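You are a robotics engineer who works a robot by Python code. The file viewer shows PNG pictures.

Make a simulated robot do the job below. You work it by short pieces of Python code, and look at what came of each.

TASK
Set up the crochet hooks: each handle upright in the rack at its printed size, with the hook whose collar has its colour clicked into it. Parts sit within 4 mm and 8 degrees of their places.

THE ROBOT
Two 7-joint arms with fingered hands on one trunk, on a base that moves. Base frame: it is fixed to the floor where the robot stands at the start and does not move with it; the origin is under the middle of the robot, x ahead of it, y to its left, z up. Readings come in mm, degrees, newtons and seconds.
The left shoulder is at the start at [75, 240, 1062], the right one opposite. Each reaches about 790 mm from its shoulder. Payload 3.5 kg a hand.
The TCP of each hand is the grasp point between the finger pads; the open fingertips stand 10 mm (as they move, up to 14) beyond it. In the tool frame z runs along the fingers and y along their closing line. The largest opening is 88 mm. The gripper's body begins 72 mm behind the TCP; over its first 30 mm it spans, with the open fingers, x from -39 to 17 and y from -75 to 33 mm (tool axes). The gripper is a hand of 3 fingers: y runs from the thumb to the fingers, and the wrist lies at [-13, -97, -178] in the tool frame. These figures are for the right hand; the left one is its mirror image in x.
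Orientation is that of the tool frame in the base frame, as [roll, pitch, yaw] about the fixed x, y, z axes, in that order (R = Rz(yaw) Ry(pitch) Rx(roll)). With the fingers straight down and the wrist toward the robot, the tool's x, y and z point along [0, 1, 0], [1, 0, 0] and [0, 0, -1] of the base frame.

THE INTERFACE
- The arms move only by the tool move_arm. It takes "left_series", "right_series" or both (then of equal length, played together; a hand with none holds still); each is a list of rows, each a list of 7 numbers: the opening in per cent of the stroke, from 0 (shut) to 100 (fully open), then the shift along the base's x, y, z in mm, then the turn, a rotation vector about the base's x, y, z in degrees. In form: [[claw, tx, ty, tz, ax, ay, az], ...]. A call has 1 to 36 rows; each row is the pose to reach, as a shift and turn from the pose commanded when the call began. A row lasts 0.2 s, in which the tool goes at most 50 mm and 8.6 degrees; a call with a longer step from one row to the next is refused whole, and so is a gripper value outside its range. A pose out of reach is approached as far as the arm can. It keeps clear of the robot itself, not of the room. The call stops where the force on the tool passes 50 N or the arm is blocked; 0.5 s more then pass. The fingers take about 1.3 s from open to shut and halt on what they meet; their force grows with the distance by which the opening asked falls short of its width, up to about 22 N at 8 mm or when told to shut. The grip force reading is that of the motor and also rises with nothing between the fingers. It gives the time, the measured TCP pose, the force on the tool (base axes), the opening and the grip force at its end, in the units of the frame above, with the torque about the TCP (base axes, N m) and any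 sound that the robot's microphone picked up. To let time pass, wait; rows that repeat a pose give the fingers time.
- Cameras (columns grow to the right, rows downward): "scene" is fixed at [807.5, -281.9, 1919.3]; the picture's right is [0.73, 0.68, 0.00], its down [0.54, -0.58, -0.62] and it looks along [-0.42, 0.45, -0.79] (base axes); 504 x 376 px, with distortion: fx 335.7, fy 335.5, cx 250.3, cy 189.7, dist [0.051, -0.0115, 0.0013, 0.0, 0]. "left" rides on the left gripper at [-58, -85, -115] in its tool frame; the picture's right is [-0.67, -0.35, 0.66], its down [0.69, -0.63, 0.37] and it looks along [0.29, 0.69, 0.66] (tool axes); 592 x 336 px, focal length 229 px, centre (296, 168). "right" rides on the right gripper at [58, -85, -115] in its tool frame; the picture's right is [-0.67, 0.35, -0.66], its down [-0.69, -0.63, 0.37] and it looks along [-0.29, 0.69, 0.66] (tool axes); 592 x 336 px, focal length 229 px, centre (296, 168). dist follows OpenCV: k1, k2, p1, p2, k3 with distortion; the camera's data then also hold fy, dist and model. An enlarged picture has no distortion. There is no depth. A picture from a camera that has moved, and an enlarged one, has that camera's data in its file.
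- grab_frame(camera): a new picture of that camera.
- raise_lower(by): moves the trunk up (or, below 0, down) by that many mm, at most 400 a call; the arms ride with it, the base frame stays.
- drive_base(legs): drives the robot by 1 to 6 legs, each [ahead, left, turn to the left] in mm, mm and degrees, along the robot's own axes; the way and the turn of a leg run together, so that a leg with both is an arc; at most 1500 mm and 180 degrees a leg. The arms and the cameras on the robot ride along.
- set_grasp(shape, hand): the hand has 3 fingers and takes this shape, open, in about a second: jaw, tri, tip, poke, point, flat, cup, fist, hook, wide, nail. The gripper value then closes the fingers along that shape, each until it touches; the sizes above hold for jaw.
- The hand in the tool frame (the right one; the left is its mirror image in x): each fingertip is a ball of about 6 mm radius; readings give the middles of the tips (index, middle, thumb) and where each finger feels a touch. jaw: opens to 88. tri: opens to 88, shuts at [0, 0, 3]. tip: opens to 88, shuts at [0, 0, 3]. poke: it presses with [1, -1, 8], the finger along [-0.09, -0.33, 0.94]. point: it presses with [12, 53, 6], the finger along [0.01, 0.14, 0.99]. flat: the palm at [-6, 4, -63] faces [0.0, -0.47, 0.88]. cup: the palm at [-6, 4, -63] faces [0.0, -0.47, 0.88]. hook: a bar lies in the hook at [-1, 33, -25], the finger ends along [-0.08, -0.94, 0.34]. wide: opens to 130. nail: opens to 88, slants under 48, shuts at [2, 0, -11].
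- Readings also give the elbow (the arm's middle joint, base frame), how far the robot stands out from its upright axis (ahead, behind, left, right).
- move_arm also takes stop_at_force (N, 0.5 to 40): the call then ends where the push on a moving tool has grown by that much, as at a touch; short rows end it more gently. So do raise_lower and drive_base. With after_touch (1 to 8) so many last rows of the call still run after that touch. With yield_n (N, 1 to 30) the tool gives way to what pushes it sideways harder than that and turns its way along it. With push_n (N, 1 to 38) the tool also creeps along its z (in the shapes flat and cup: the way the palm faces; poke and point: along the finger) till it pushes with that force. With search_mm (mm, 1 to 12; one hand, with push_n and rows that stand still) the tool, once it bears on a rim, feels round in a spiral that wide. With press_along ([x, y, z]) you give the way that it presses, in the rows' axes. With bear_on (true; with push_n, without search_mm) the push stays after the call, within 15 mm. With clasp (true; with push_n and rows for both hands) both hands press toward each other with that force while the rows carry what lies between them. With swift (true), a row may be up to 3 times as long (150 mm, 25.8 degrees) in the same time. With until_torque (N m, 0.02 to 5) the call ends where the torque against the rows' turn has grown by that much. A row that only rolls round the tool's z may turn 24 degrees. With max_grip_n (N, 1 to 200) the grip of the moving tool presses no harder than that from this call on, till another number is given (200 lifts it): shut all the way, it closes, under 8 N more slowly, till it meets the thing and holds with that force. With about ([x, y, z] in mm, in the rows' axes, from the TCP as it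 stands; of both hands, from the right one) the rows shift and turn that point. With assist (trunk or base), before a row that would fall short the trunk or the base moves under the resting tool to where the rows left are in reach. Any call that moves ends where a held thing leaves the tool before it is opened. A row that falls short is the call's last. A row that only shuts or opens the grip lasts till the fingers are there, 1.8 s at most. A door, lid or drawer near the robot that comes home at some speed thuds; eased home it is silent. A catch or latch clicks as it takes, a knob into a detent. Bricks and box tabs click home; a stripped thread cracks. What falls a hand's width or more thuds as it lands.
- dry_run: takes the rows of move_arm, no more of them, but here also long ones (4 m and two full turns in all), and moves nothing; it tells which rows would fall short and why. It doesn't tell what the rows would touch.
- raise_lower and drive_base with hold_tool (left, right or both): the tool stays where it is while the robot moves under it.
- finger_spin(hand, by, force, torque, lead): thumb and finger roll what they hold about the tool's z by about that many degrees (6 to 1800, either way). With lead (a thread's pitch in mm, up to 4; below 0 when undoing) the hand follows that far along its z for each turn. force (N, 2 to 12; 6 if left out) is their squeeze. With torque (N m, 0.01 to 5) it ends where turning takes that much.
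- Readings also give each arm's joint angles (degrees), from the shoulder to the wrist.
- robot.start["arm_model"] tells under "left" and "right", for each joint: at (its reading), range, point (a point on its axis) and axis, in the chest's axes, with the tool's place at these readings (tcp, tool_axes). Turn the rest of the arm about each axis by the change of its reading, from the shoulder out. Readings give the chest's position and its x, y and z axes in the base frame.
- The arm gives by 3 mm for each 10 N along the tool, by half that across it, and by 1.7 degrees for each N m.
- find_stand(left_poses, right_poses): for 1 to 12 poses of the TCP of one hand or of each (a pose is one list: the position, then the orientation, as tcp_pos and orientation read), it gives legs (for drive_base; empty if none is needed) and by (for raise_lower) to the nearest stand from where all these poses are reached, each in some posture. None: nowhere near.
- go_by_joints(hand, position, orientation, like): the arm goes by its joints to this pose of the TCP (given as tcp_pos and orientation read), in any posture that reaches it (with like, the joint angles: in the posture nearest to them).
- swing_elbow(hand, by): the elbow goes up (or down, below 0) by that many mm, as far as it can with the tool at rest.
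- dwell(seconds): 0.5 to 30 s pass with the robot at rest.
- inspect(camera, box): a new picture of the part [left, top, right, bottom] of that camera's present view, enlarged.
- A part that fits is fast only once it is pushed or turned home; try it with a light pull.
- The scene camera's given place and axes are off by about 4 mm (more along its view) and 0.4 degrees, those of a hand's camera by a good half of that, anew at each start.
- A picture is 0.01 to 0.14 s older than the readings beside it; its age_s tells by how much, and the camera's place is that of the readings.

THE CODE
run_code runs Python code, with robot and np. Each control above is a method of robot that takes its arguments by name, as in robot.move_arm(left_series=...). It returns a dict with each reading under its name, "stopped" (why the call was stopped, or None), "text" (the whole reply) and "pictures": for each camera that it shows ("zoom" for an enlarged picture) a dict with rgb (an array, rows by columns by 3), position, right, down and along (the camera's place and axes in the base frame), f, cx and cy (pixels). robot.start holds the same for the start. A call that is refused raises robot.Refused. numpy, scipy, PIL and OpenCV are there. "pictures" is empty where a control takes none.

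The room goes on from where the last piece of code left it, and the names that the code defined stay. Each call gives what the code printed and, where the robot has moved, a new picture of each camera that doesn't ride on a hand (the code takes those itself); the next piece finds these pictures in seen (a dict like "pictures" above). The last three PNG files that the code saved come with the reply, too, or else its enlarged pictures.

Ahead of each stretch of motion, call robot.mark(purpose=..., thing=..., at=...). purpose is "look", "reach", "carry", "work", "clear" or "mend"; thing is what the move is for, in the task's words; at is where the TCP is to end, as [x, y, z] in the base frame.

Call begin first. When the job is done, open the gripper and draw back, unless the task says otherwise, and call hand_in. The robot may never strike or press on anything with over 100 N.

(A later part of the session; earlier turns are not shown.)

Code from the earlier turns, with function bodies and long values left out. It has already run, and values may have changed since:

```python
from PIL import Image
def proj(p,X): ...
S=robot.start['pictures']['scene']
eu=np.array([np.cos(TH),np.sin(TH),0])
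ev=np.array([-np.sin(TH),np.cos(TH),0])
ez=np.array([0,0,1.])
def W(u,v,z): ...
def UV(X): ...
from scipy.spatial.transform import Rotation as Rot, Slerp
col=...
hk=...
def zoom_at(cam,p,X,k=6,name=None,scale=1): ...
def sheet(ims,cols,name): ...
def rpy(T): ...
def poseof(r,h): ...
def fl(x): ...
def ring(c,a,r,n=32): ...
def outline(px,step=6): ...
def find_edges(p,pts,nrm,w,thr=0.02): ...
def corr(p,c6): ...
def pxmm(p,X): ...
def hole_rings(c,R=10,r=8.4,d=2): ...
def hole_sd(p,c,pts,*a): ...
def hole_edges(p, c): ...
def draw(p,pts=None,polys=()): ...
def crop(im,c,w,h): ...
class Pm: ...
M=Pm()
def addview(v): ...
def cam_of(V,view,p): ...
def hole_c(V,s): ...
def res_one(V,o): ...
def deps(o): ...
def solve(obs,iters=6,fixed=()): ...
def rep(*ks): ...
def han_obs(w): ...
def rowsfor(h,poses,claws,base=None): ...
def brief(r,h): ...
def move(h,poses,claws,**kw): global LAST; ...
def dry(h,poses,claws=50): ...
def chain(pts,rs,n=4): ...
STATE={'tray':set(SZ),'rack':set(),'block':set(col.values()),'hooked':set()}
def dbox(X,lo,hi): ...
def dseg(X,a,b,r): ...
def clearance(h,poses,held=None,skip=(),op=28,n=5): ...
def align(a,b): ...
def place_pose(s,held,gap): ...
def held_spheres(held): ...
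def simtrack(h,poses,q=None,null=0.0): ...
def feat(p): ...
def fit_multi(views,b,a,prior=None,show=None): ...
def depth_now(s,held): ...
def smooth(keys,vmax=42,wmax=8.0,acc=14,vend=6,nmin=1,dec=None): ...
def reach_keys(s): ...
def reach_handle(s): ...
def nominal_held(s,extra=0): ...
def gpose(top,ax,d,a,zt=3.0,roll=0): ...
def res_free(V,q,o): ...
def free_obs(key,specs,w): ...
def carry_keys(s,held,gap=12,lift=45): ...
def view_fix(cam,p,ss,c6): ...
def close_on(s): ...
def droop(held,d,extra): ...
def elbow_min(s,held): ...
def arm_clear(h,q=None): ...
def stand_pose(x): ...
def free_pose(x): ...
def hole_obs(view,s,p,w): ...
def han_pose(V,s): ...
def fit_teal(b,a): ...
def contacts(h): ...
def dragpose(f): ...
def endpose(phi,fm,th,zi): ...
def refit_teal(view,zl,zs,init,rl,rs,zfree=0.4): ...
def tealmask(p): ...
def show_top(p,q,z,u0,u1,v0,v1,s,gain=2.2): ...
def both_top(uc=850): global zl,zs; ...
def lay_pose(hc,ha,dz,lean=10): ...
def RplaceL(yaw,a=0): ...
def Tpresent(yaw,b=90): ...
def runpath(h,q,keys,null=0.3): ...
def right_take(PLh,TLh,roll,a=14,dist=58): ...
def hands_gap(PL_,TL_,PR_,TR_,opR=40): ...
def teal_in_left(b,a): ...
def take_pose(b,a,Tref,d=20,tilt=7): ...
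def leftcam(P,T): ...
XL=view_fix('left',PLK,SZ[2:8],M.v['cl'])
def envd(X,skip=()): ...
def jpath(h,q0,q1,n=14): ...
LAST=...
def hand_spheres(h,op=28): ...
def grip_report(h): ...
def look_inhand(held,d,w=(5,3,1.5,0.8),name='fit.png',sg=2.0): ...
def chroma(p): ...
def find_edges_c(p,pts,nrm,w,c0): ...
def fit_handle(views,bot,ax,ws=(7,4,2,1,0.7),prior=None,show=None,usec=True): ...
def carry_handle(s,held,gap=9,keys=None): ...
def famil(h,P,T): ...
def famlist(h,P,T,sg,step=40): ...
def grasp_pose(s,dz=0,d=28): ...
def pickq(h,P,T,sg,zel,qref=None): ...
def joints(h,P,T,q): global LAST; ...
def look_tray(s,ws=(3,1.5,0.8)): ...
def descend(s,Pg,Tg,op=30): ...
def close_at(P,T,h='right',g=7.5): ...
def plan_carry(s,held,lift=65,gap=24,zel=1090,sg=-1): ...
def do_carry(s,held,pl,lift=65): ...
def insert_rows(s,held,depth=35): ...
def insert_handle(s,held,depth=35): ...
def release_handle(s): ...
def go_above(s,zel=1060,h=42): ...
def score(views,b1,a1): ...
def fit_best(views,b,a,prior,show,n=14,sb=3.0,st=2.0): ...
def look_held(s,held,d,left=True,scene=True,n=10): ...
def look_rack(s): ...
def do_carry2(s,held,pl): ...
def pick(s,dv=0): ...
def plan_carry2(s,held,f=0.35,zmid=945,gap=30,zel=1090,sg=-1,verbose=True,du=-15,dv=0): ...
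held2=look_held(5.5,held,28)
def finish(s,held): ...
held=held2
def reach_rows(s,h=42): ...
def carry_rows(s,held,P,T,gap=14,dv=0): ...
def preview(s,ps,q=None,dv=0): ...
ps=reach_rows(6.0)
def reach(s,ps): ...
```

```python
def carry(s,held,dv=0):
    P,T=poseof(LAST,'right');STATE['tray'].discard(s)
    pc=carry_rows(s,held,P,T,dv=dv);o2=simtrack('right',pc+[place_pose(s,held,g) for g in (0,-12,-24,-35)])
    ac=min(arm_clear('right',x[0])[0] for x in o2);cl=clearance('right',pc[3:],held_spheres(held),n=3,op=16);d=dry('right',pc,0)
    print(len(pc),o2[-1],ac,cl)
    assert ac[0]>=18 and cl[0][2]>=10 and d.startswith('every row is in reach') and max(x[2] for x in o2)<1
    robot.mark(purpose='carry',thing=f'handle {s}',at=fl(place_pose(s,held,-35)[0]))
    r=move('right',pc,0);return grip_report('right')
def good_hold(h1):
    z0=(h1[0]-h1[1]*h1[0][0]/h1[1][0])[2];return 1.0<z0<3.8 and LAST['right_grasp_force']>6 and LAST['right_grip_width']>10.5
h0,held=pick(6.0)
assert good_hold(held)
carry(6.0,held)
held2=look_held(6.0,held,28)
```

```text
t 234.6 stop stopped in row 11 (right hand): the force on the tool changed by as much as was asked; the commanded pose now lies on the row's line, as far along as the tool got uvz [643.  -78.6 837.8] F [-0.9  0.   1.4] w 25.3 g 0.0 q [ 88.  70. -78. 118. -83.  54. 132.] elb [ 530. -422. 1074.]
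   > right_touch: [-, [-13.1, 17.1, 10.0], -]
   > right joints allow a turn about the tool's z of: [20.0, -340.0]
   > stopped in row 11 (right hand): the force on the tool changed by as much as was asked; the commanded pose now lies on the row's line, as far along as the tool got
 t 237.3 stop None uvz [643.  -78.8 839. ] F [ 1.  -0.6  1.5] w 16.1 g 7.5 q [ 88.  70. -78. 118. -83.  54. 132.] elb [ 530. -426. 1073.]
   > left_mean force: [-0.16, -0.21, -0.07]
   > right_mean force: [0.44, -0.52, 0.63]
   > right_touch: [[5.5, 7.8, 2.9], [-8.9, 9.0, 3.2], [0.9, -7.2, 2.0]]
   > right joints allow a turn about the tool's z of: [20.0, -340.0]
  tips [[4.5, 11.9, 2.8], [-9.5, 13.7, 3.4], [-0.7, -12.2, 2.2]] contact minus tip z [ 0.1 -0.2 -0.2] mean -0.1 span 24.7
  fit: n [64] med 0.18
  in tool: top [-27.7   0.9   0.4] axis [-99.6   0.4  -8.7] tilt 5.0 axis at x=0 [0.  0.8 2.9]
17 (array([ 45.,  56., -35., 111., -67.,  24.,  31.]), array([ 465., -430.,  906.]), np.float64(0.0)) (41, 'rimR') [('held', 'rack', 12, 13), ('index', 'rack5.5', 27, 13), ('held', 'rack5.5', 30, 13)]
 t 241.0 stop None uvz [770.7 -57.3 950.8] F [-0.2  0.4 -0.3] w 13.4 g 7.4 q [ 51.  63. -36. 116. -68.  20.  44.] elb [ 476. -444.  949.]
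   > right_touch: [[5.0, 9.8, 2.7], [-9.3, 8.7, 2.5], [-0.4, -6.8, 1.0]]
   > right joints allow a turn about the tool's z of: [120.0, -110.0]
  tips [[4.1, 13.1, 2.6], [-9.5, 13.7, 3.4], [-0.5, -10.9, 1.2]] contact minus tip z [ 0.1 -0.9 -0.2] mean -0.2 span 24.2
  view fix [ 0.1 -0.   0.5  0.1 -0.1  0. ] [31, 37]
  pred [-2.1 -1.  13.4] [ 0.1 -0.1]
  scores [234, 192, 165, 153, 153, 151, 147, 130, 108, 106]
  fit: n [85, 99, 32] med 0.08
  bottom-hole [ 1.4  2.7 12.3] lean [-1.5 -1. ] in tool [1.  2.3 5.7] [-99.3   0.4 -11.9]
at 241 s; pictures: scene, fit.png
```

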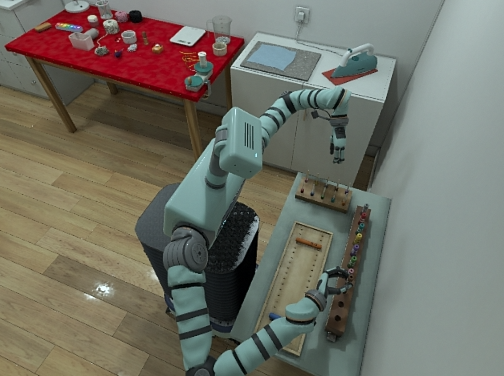

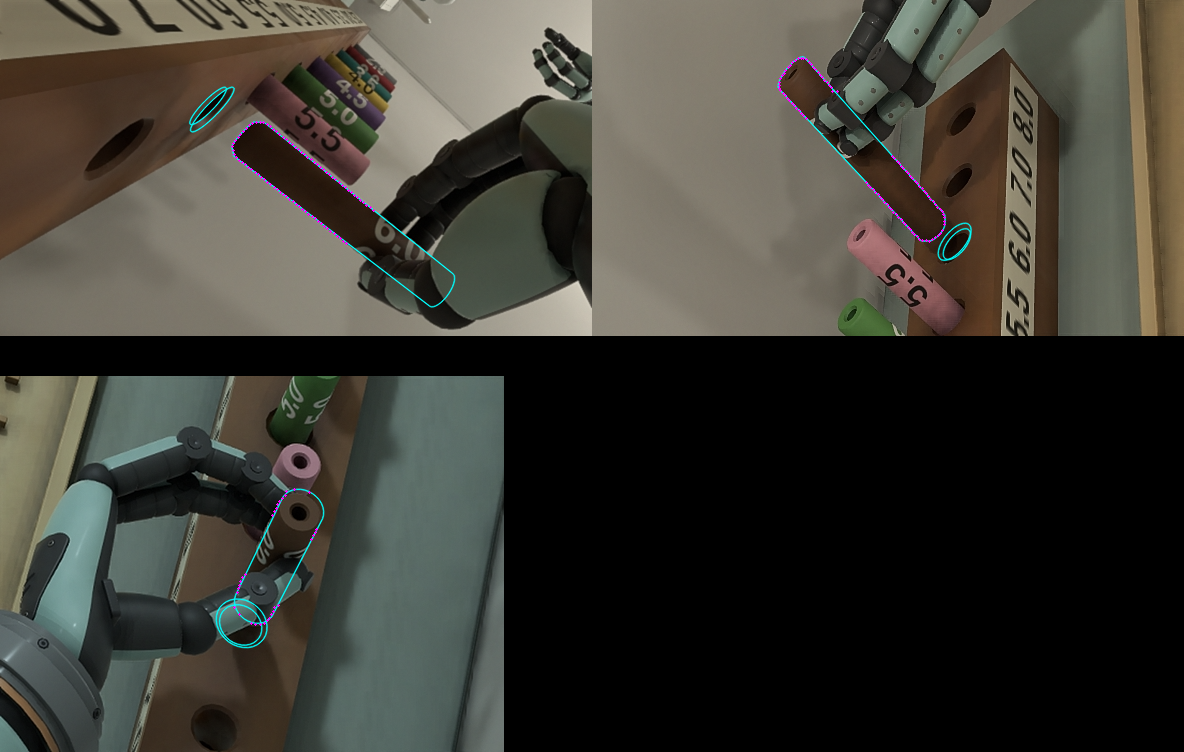

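```python
held=held2;finish(6.0,held)
ps=reach_rows(7.0);preview(7.0,ps)
```

```text
(array([ 46.,  58., -36., 112., -68.,  23.,  35.]), array([ 468., -436.,  916.]), np.float64(0.0)) (46, 'rimR') [('cam', 'rimfar', 9, 8), ('cam', 'trayfloor', 16, 8), ('middle', 'rack5.5', 18, 6)]
 t 243.4 stop None uvz [771.5 -56.5 904.4] F [ 0.5 -0.8 -1.3] w 13.4 g 7.5 q [ 46.  58. -36. 113. -67.  23.  35.] elb [ 468. -435.  916.]
   > right_touch: [[5.6, 9.6, 3.2], [-9.4, 9.1, 2.6], [0.1, -7.1, 2.6]]
   > right joints allow a turn about the tool's z of: [120.0, -100.0]
  depth [  0.5   2.2 -34.3]
 t 245.5 stop None uvz [743.  -73.7 933.1] F [ 0.2 -1.1  0. ] w 25.2 g 0.1 q [ 44.  67. -34. 121. -66.  20.  41.] elb [ 449. -464.  950.]
   > right joints allow a turn about the tool's z of: [130.0, -110.0]
grasp (array([ 75.,  87., -69., 114., -72.,  65., 103.]), array([ 453., -481., 1080.]), np.float64(0.0)) max err 0.0 (91, 'rimR') [('index', 'rack6.0', 28, 0), ('middle', 'rack6.0', 30, 0)]
place (array([ 39.,  60., -29., 110., -54.,  30.,  16.]), array([ 441., -449.,  911.]), np.float64(0.0)) max err 0.0 (43, 'rimR') [('held', 'rack', 12, 13), ('index', 'rack6.0', 26, 13), ('held', 'rack6.0', 30, 13)] j5 min -72.0
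at 245 s; pictures: scene, a.png
```

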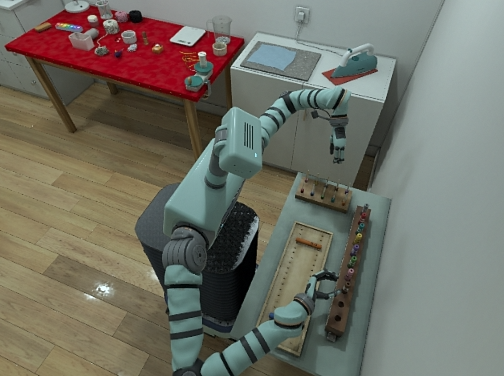

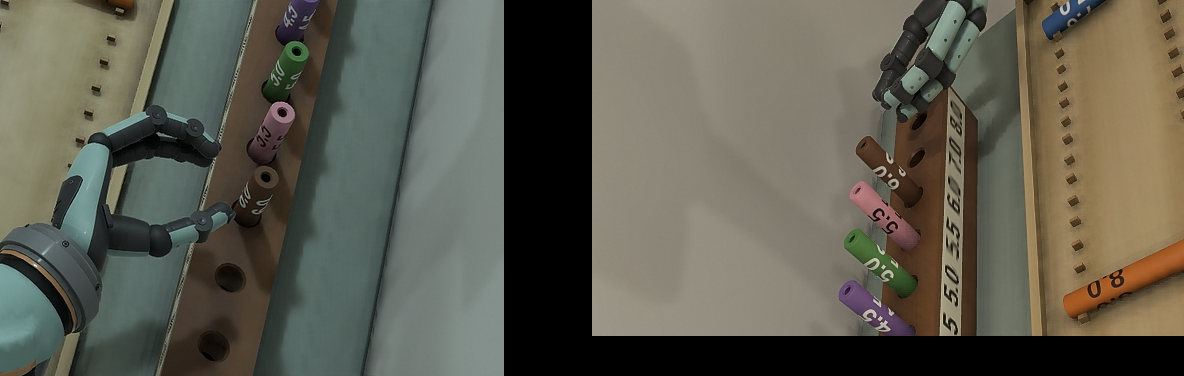

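```python
def check_tray(s):
    t1,a1=look_tray(s,ws=(2,1.2,0.8));t,ax=han_pose(M.v,s);d=UV((t1-a1*28)-(t-ax*28))
    assert abs(d[0])<2.5 and abs(d[1]+0.6*d[2])<2.2 and abs(d[2])<3.2,d
r=reach(7.0,ps);check_tray(7.0)
h0,held=pick(7.0)
assert good_hold(held)
carry(7.0,held)
held2=look_held(7.0,held,28)
```

```text
t 248.6 stop None uvz [ 643.6 -206.1  879.6] F [ 0.1  0.1 -0.4] w 25.2 g 0.1 q [ 77.  90. -64. 116. -71.  71. 104.] elb [ 443. -484. 1096.]
   > right joints allow a turn about the tool's z of: [40.0, -310.0]
  fit: n [127] med 0.07
  seen top [ 671.6 -204.7  836.2] model [ 670.7 -204.6  835.6] grasp pt diff [ 0.9 -0.   0.6] axis [57.3  0.7  0.1]
 t 251.4 stop None uvz [ 642.8 -203.8  838.3] F [-0.9  1.2  1.4] w 25.4 g 0.1 q [ 73.  88. -66. 115. -73.  66. 104.] elb [ 451. -481. 1079.]
   > right_touch: [-, [-12.3, 17.0, 9.5], [2.7, -21.4, 9.8]]
   > right joints allow a turn about the tool's z of: [40.0, -310.0]
 t 252.5 stop stopped in row 2 (right hand): the held thing left the tool; the commanded pose is now the measured one uvz [ 642.8 -204.3  838.1] F [-0.2 -1.2  0.8] w 18.7 g 8.1 q [ 73.  88. -66. 115. -73.  66. 104.] elb [ 451. -481. 1079.]
   > right_touch: [[5.1, 9.3, 2.8], -, [0.9, -7.1, 0.9]]
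   > right joints allow a turn about the tool's z of: [40.0, -310.0]
   > stopped in row 2 (right hand): the held thing left the tool; the commanded pose is now the measured one
  not three contacts [[5.1, 9.3, 2.8], None, [0.9, -7.1, 0.9]]
Traceback (most recent call last):
  File "code152", line 5, in <module>
    h0,held=pick(7.0)
            ~~~~^^^^^
  File "code143", line 5, in pick
    ok=close_at(P+ez*0.5,T);assert ok
                                   ^^
AssertionError
at 252 s; pictures: scene, fit.png
```

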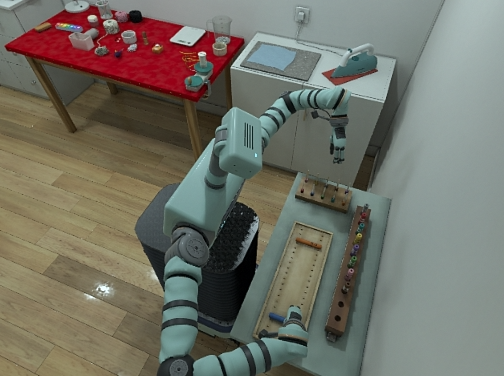

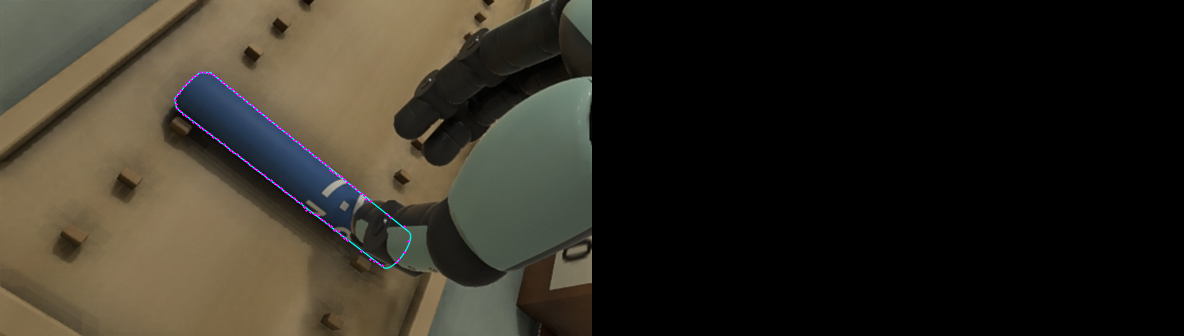

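```python
print(LAST['right_fingertips'])
h1=look_inhand(nominal_held(7.0),28)
```

```text
[[4.8, 13.4, 2.3], [-8.5, 14.2, 2.8], [1.5, -12.2, 2.2]]
  fit: n [79] med 0.12
  in tool: top [-29.5   1.   -1.3] axis [-99.6   1.   -8.5] tilt 4.8 axis at x=0 [0.  0.7 1.2]
at 252 s; pictures: fit.png
```

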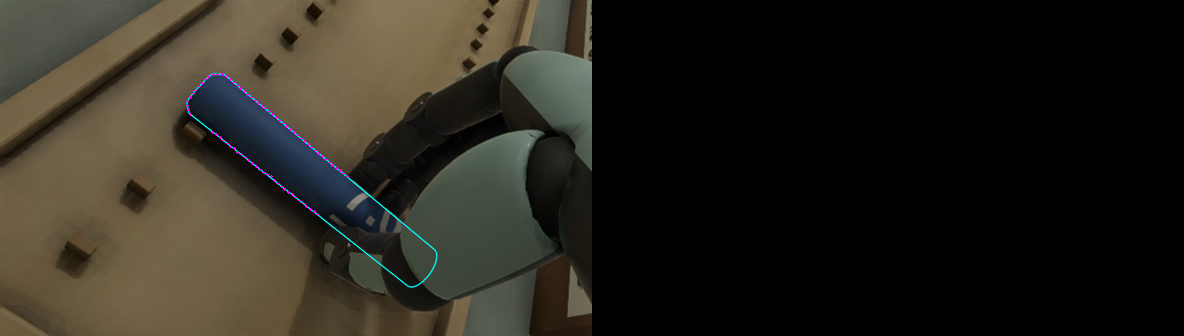

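```python
P,T=poseof(LAST,'right')
r=move('right',[(P+ez*0.5,T)]*3,[8,0,0],max_grip_n=7.5);ok=grip_report('right')
held=look_inhand(nominal_held(7.0),28)
```

```text
t 253.2 stop None uvz [ 642.9 -204.1  838.2] F [ 0.5 -0.4  0.3] w 17.6 g 7.4 q [ 73.  88. -66. 115. -73.  66. 104.] elb [ 451. -481. 1079.]
   > left_mean force: [-0.01, -0.61, 0.13]
   > right_mean force: [-0.04, -0.61, 0.75]
   > right_touch: [[5.2, 8.1, 3.4], [-9.5, 9.3, 2.0], [1.1, -6.9, 0.5]]
   > right joints allow a turn about the tool's z of: [40.0, -310.0]
  tips [[5.6, 12.4, 2.8], [-8.5, 14.2, 2.8], [1.5, -12.2, 2.2]] contact minus tip z [ 0.6 -0.8 -1.7] mean -0.8 span 25.2
  fit: n [81] med 0.1
  in tool: top [-29.4   0.7  -1.5] axis [-99.6   1.1  -8.4] tilt 4.8 axis at x=0 [0.  0.4 1. ]
at 253 s; pictures: scene, fit.png
```

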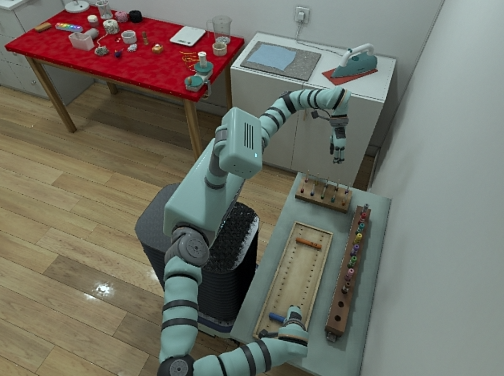

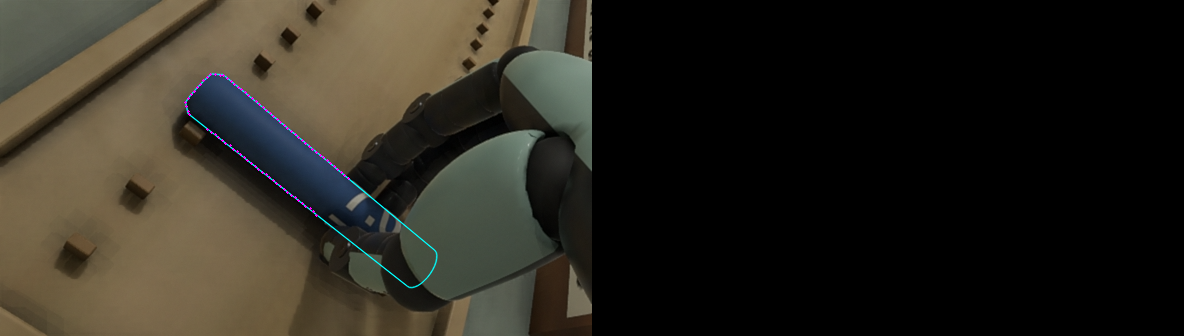

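```python
held=(held[0]+np.array([0,0.5,1.6]),held[1])
carry(7.0,held)
held2=look_held(7.0,held,29)
```

```text
17 (array([ 39.,  59., -28., 109., -56.,  31.,  18.]), array([ 441., -448.,  908.]), np.float64(0.0)) (43, 'rimR') [('held', 'rack', 12, 13), ('index', 'rack6.0', 26, 13), ('held', 'rack6.0', 30, 13)]
 t 257.0 stop None uvz [ 772.8 -102.2  949.8] F [ 0.3 -0.3 -0.2] w 17.3 g 7.4 q [ 44.  65. -28. 114. -56.  28.  28.] elb [ 447. -461.  944.]
   > right_touch: [[4.5, 8.8, 3.0], [-8.6, 9.0, 1.8], [0.9, -7.1, 1.1]]
   > right joints allow a turn about the tool's z of: [130.0, -110.0]
  tips [[5.6, 12.4, 2.8], [-9.2, 12.6, 2.1], [0.5, -12.1, 1.2]] contact minus tip z [ 0.2 -0.3 -0.1] mean -0.0 span 24.6
  view fix [ 0.6 -1.   0.2  0.   0.   0. ] [32, 37]
  pred [-0.2 -0.2 14.1] [-0.1  0.2]
  scores [233, 232, 232, 223, 223, 223, 166, 155, 150, 84]
  fit: n [83, 102, 26] med 0.08
  bottom-hole [ 1.1  1.7 13.3] lean [-2.  -0.5] in tool [0.3 2.3 2.4] [-99.3   1.8 -12. ]
at 257 s; pictures: scene, fit.png
```

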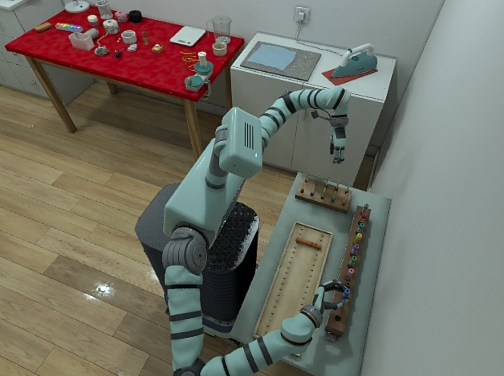

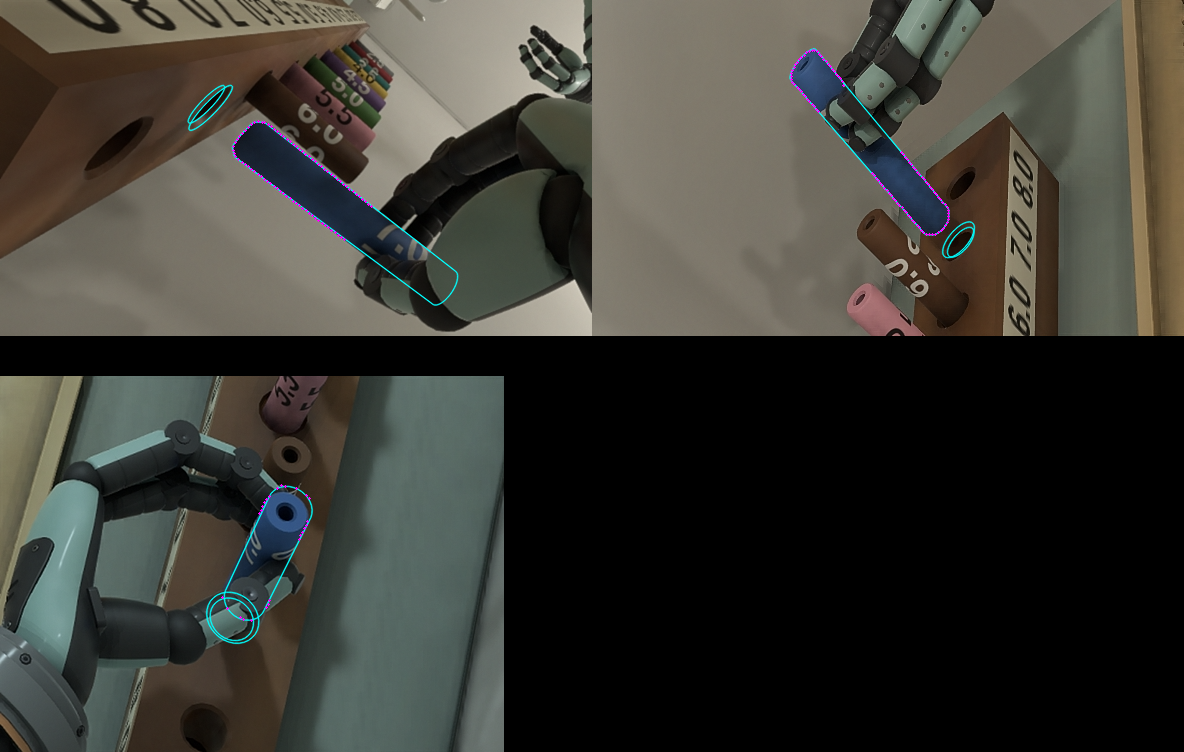

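```python
held=held2;finish(7.0,held)
ps=reach_rows(8.0);preview(8.0,ps,dv=-30)
```

```text
(array([ 40.,  61., -29., 110., -57.,  31.,  21.]), array([ 444., -451.,  916.]), np.float64(0.0)) (51, 'rimR') [('cam', 'rimfar', 7, 8), ('cam', 'trayfloor', 14, 8), ('middle', 'rack6.0', 15, 6)]
 t 259.4 stop None uvz [ 773.7 -102.3  900.2] F [0.4 1.1 0.7] w 17.3 g 7.7 q [ 40.  61. -29. 110. -57.  30.  21.] elb [ 440. -451.  920.]
   > right_touch: [[4.0, 9.0, 3.3], [-8.7, 9.1, 1.0], [0.7, -7.2, 1.0]]
   > right joints allow a turn about the tool's z of: [130.0, -100.0]
  depth [ -0.1   0.9 -36.4]
 t 261.3 stop None uvz [ 743.3 -120.2  931.4] F [-0.  -0.6 -0.3] w 25.0 g 0.0 q [ 35.  68. -24. 118. -54.  28.  25.] elb [ 418. -473.  940.]
   > right joints allow a turn about the tool's z of: [140.0, -110.0]
grasp (array([ 132.,   33., -122.,  104.,  -16.,   18.,  115.]), array([ 590., -213., 1202.]), np.float64(0.0)) max err 0.0 (88, 'rimR') [('thumb', 'rack7.0', 21, 1), ('index', 'rack7.0', 28, 0)]
place (array([ 38.,  68., -31., 107., -34.,  34.,  -3.]), array([ 426., -474.,  944.]), np.float64(0.0)) max err 0.0 (50, 'rimR') [('held', 'rack', 12, 13), ('held', 'rack7.0', 22, 10), ('index', 'rack7.0', 26, 12)] j5 min -43.0
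at 261 s; pictures: scene, a.png
```

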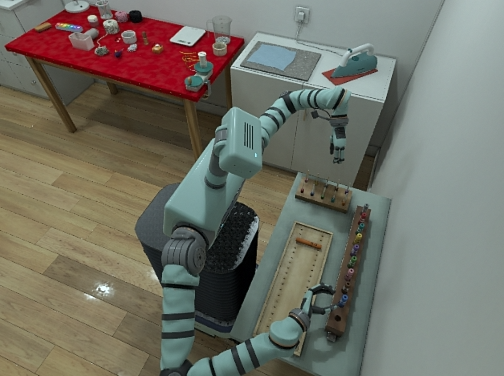

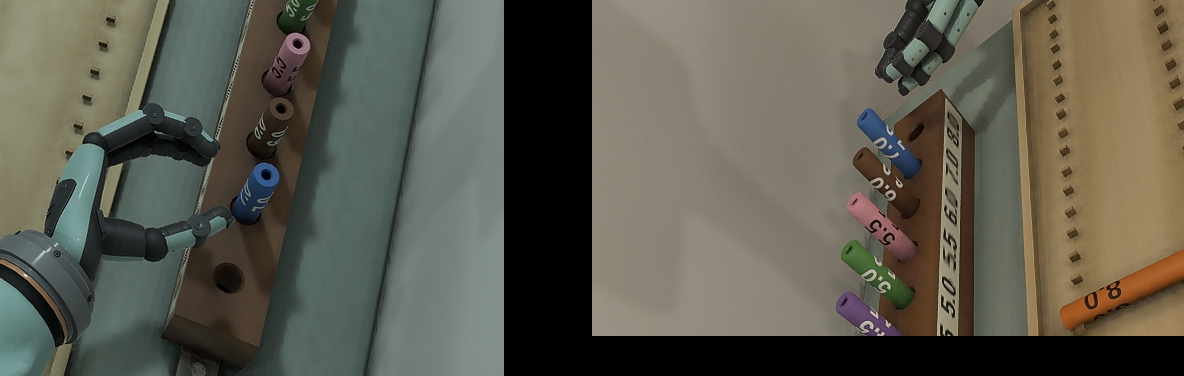

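```python
r=reach(8.0,ps);check_tray(8.0)
h0,held=pick(8.0)
assert good_hold(held)
carry(8.0,held,dv=-35)
held2=look_held(8.0,held,28)
```

```text
t 265.1 stop None uvz [640.3  88.8 880.6] F [ 0.2  0.  -0.3] w 25.0 g 0.0 q [ 138.   37. -122.  106.  -14.   22.  116.] elb [ 573. -223. 1234.]
   > right joints allow a turn about the tool's z of: [50.0, -110.0]
  fit: n [129] med 0.04
  seen top [667.6  90.5 835.2] model [667.3  89.6 835.6] grasp pt diff [ 0.4  0.7 -0.2] axis [57.3  1.1 -0.5]
 t 268.4 stop stopped in row 11 (right hand): the force on the tool changed by as much as was asked; the commanded pose now lies on the row's line, as far along as the tool got uvz [640.3  89.5 839.2] F [ 1.7 -0.  -0.3] w 27.8 g 0.0 q [ 133.   34. -123.  106.  -14.   17.  114.] elb [ 588. -215. 1207.]
   > right joints allow a turn about the tool's z of: [60.0, -120.0]
   > stopped in row 11 (right hand): the force on the tool changed by as much as was asked; the commanded pose now lies on the row's line, as far along as the tool got
 t 270.4 stop None uvz [640.6  90.2 839.6] F [ 0.2 -0.3  0.1] w 14.6 g 7.3 q [ 133.   34. -123.  106.  -14.   17.  114.] elb [ 588. -213. 1208.]
   > left_mean force: [0.08, -0.07, 0.3]
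   > right_mean force: [0.22, -0.56, 0.33]
   > right_touch: [[4.7, 7.9, 3.2], [-9.0, 7.9, 2.4], [-0.5, -7.9, 1.5]]
   > right joints allow a turn about the tool's z of: [60.0, -120.0]
  tips [[3.7, 12.2, 3.1], [-8.6, 13.1, 3.4], [0.1, -11.6, 2.5]] contact minus tip z [ 0.1 -1.  -1. ] mean -0.6 span 24.1
  fit: n [52] med 0.04
  in tool: top [-27.8  -2.8  -3.7] axis [-99.8   5.   -3. ] tilt 1.7 axis at x=0 [ 0.  -4.2 -2.9]
Traceback (most recent call last):
  File "code157", line 3, in <module>
    assert good_hold(held)
           ~~~~~~~~~^^^^^^
AssertionError
at 270 s; pictures: scene, fit.png
```

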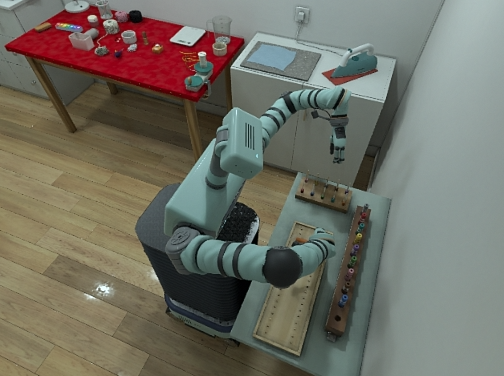

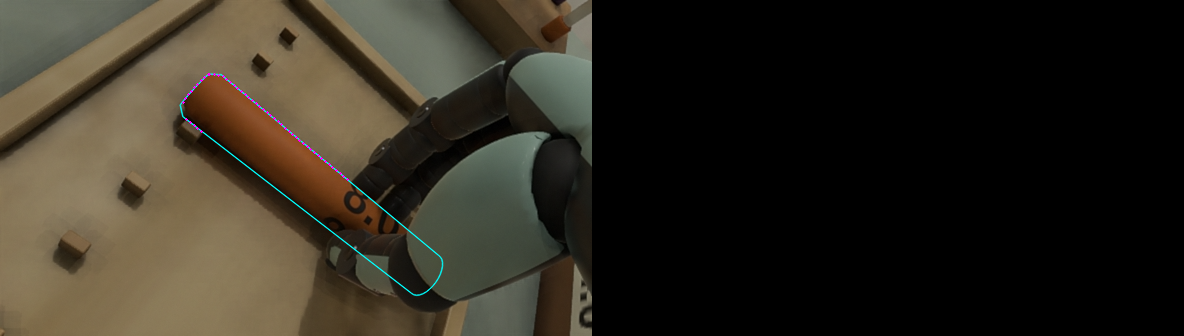

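```python
held=(np.array([-27.7,1.8,0.8]),np.array([-0.994,0.015,-0.105])/np.linalg.norm([-0.994,0.015,-0.105]))
carry(8.0,held,dv=-35)
held2=look_held(8.0,held,28)
```

```text
17 (array([ 42.,  73., -36., 108., -25.,  32.,  -7.]), array([ 431., -479.,  966.]), np.float64(0.0)) (61, 'rimR') [('held', 'rack', 12, 13), ('held', 'rack7.0', 22, 10), ('index', 'rack7.0', 28, 12)]
 t 274.8 stop None uvz [ 771.8 -149.7  950.3] F [-0.5  0.5 -0.5] w 13.9 g 7.2 q [ 46.  79. -36. 112. -20.  30.  -2.] elb [ 430. -490. 1002.]
   > right_touch: [[3.3, 7.8, 3.2], [-8.9, 8.5, 2.7], [0.4, -6.4, 1.6]]
   > right joints allow a turn about the tool's z of: [130.0, -120.0]
  tips [[3.7, 12.2, 3.1], [-8.9, 12.3, 3.7], [0.1, -11.6, 2.5]] contact minus tip z [ 0.1 -1.  -0.9] mean -0.6 span 23.8
  view fix [-0.  -0.7 -0.   0.1 -0.   0. ] [31]
  pred [-1.   0.  12.8] [ 0.3 -0.4]
  scores [238, 238, 238, 238, 238, 238, 176, 175, 173, 84]
  fit: n [81, 103, 28] med 0.07
  bottom-hole [-1.5  1.  11.4] lean [ 1.2 -0.5] in tool [1.5 1.8 4.9] [-99.6   0.6  -9.2]
at 275 s; pictures: scene, fit.png
```

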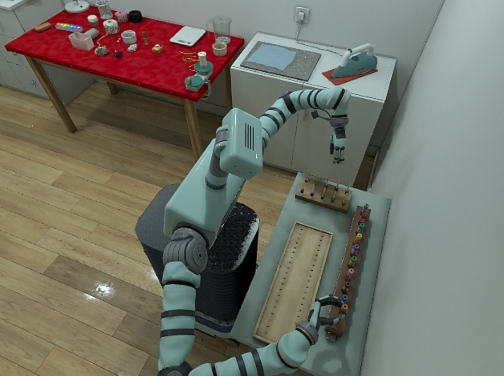

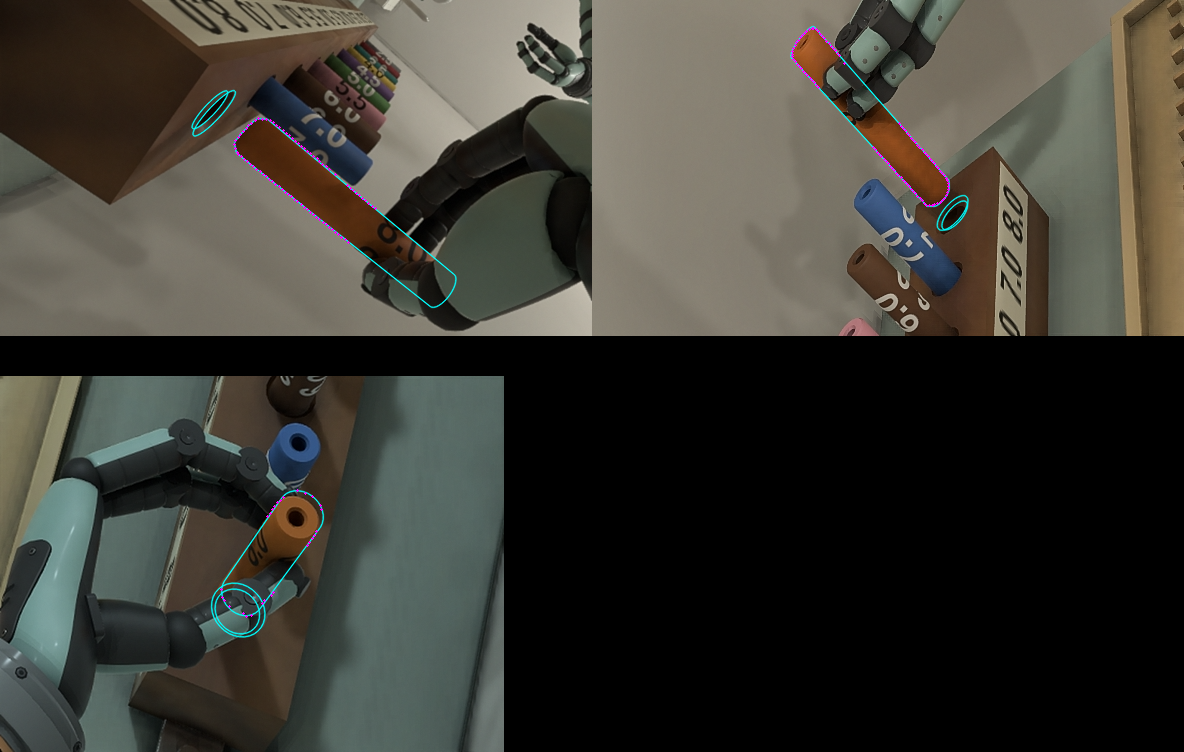

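```python
held=held2;finish(8.0,held)
```

```text
(array([ 42.,  73., -37., 108., -23.,  32.,  -9.]), array([ 431., -481.,  968.]), np.float64(0.0)) (56, 'rimR') [('cam', 'rimR', 5, 8), ('cam', 'rimfar', 7, 8), ('cam', 'trayfloor', 14, 8)]
 t 277.3 stop None uvz [ 771.6 -147.9  905. ] F [ 0.4  0.2 -0.5] w 13.8 g 7.4 q [ 41.  74. -36. 109. -23.  32.  -9.] elb [ 427. -481.  974.]
   > right_touch: [[4.9, 8.0, 2.7], [-9.1, 7.0, 2.2], [0.1, -7.4, 2.0]]
   > right joints allow a turn about the tool's z of: [130.0, -50.0]
  depth [  0.2   2.  -33.8]
 t 279.5 stop None uvz [ 742.5 -165.   936.4] F [-0.5  0.3 -0.1] w 25.0 g 0.0 q [ 35.  81. -28. 116. -18.  31.  -9.] elb [ 398. -496.  999.]
   > right joints allow a turn about the tool's z of: [130.0, -110.0]
at 280 s; pictures: scene, a.png
```

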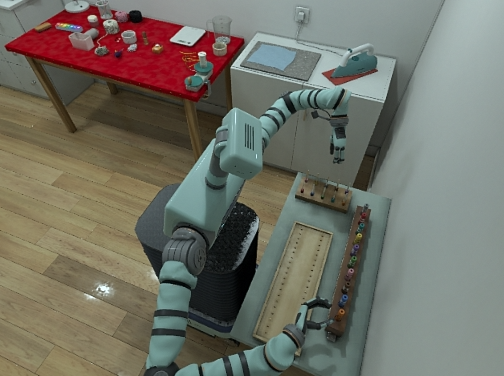

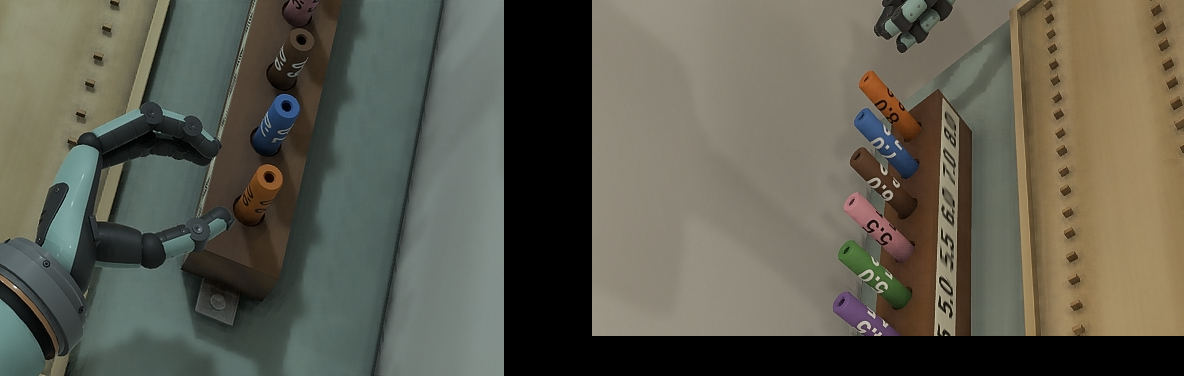

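```python
print(hk,col)
pl=robot.grab_frame(camera='left')['pictures']['left'];pr=robot.grab_frame(camera='right')['pictures']['right']
zs=zoom_at('scene',S,W(616,335,870),k=7)
Image.fromarray(zs['rgb']).resize((1008,752),Image.LANCZOS).save('a.png')
sheet([pl['rgb'],pr['rgb']],2,'b.png')
print({k:v for k,v in M.v.items()})
```

```text
{'pink': (532, 365), 'yellow': (574, 365), 'grey': (616, 365), 'brown': (658, 365), 'purple': (700, 365), 'red': (532, 305), 'blue': (574, 305), 'green': (616, 305), 'teal': (658, 305), 'orange': (700, 305)} {2.5: 'grey', 3.0: 'red', 3.5: 'teal', 4.0: 'yellow', 4.5: 'purple', 5.0: 'green', 5.5: 'pink', 6.0: 'brown', 7.0: 'blue', 8.0: 'orange'}
{'cs': array([ -2. ,  -1.4, -10. ,   0.1,  -0.1,   0. ]), 'cl': array([ 1.2,  1.2, -2.2,  0.1, -0.1,  0.2]), 'cr': array([ 0.1, -1.7, -2.4, -0.1,  0.1,  0.1]), 'vs': array([-0., -0., -0.,  0., -0.,  0.]), 'vl': array([ 0.2, -0. , -0.3,  0. ,  0.1, -0. ]), 'vr': array([ 0.4,  0.1, -0.6,  0.1, -0. ,  0.1]), 'vl1': array([ 0.3, -0. ,  0. , -0.1,  0.1,  0. ]), 'vr1': array([-0.3, -0.1,  0.1,  0. ,  0. ,  0. ]), 'vr2': array([ 0. ,  0.2,  0.4, -0. , -0. , -0.1]), 'rack': array([773.5, 268.2, 870. ,   0.2,  46. ]), 'hole': array([10.1,  8.4,  1.8]), 'han': array([835.6,   7.9,  94.6]), 'h2.5': array([668.7, -38.6,   0.5]), 'h3.0': array([ 670.1, -162.5,    0.7]), 'h3.5': array([666.9, 131.7,   0.8]), 'h4.0': array([668.2,   5.6,   0.8]), 'h4.5': array([ 669.7, -122.6,    0.5]), 'h5.0': array([ 671.2, -249. ,    0.4]), 'h5.5': array([667.7,  45.5,   0.5]), 'h6.0': array([669.1, -78.4,   0.8]), 'h7.0': array([ 670.7, -204.6,    0.7]), 'h8.0': array([667.3,  89.6,   0.7]), 'vr3': array([ 0.1, -0.5,  0.5, -0.1,  0.1, -0. ]), 'vr4': array([ 0.2,  0.1, -0.1,  0. ,  0.1, -0. ]), 'vr6': array([-0.5,  0.1, -0.5, -0.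 , -0.1, -0. ]), 'vr7': array([-0.4, -0.4, -0.5,  0.1, -0.1,  0.1]), 'vr8': array([-0.7, -0.2, -0.6,  0.1, -0.1,  0.1]), 'red': array([ 612.9, -116.9,  854. ,   25.1,   -7.1]), 'pur': array([ 579.6, -100.5,  835.6,  -14.5,    0. ]), 'bro': array([574.3, -80.2, 835.7,   0.9,  -0. ]), 'yel': array([573.4,   4.2, 835.6,   0.7,  -0. ]), 'vl2': array([-0.4,  0.1,  0.1,  0.1, -0.2,  0. ]), 'vr9': array([0., 0., 0., 0., 0., 0.]), 'teal': array([861.7, 313.4, 827.3, -88.9,   0. ]), 'st2.5': array([773.6, 267.9, 928. ,   0.1,  -0.1,   0. ]), 'st3.0': array([773.3, 222.7, 928.2,  -0.4,  -0.4,   0. ]), 'vl3': array([-0.1,  0.4, -0.2, -0. ,  0. ,  0. ]), 'teal2': array([852.5, 314. , 827.2, -92.8,  -0.1]), 'vl4': array([-0.1, -0.5,  0.2,  0. , -0. , -0. ])}
at 280 s; pictures: a.png, b.png
```

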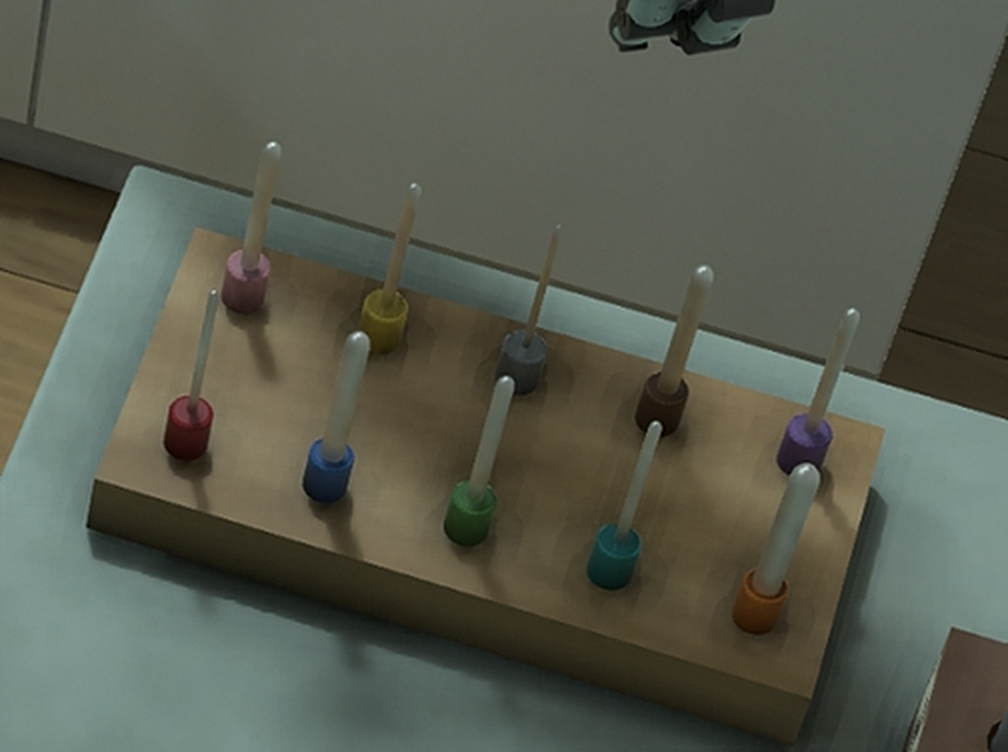

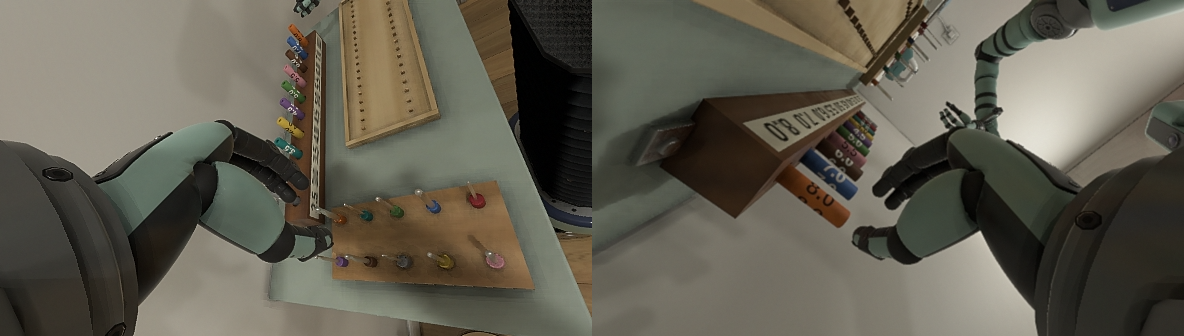

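```python
ims=[]
for c in ('red','blue','green','teal','orange','pink','yellow','grey','brown','purple'):
    z=zoom_at('left',pl,W(*hk[c],865),k=6);ims.append(z['rgb'])
sheet(ims[:6],2,'a.png');sheet(ims[6:],2,'b.png')
z=zoom_at('right',pr,W(616,335,880),k=5);Image.fromarray(z['rgb']).resize((1184,672),Image.LANCZOS).save('c.png')
```

```text
at 280 s; pictures: a.png, b.png, c.png
```

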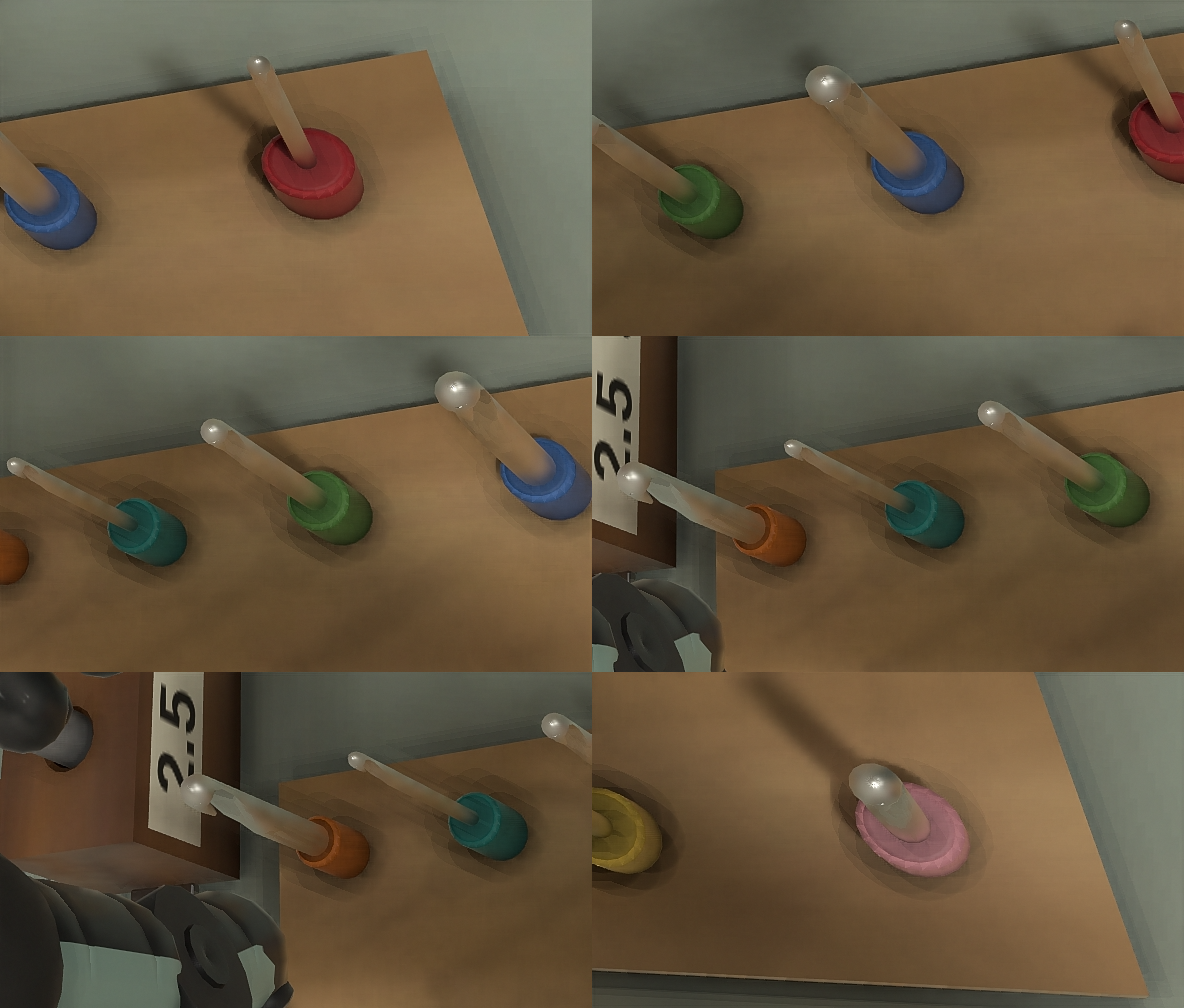

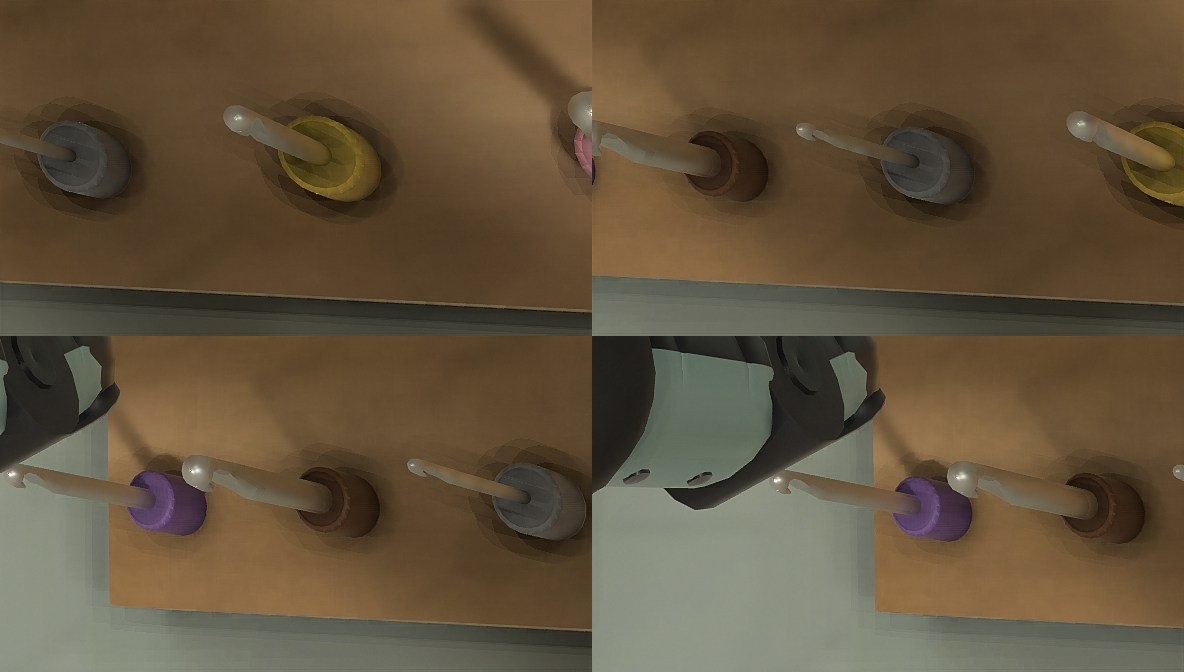

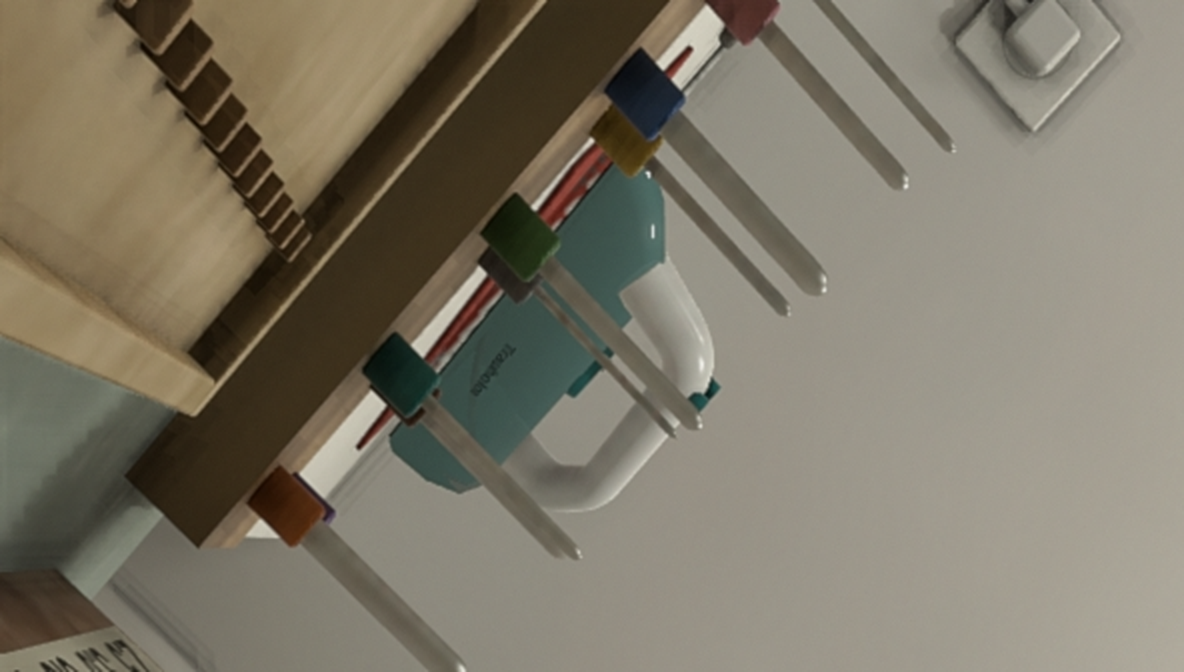

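```python
HC=list(hk)
def collar_pts(b,a,R,Hc,c=0.9): return np.vstack([ring(b,a,R-c),ring(b+a*c,a,R),ring(b+a*(Hc-c),a,R),ring(b+a*Hc,a,R-c)])
pl=robot.grab_frame(camera='left')['pictures']['left']
VW={}
for c in HC:
    X=W(*hk[c],862)
    zl=zoom_at('left',pl,X,k=6);zs=zoom_at('scene',S,X,k=14)
    VW[c]=[(zl,corr(zl,M.v['cl']+XL)),(zs,cam_of(M.v,'s',zs))]
def colour_blob(p,q,X,kk):
    # centre of the coloured collar near the projection of X
    im=p['rgb'].astype(float);return im
ims=[]
for c in ('red','green','orange','pink','grey','purple'):
    ims.append(np.hstack([draw(p,None,[proj(q,collar_pts(W(*hk[c],841),ez,6.5,14))])[:336,100:450] for p,q in VW[c]]))
Image.fromarray(np.vstack([np.hstack(ims[i:i+2]) for i in (0,2,4)])).save('a.png')
print(LAST['left_joint angles'],UV(np.array(LAST['left_elbow'])),UV(poseof(LAST,'left')[0]))
```

```text
[21.5, 89.7, 31.0, 116.7, 152.4, -105.3, 17.0] [ 363.3  558.  1058.5] [ 610.6  347.7 1039.5]
at 280 s; pictures: a.png
```

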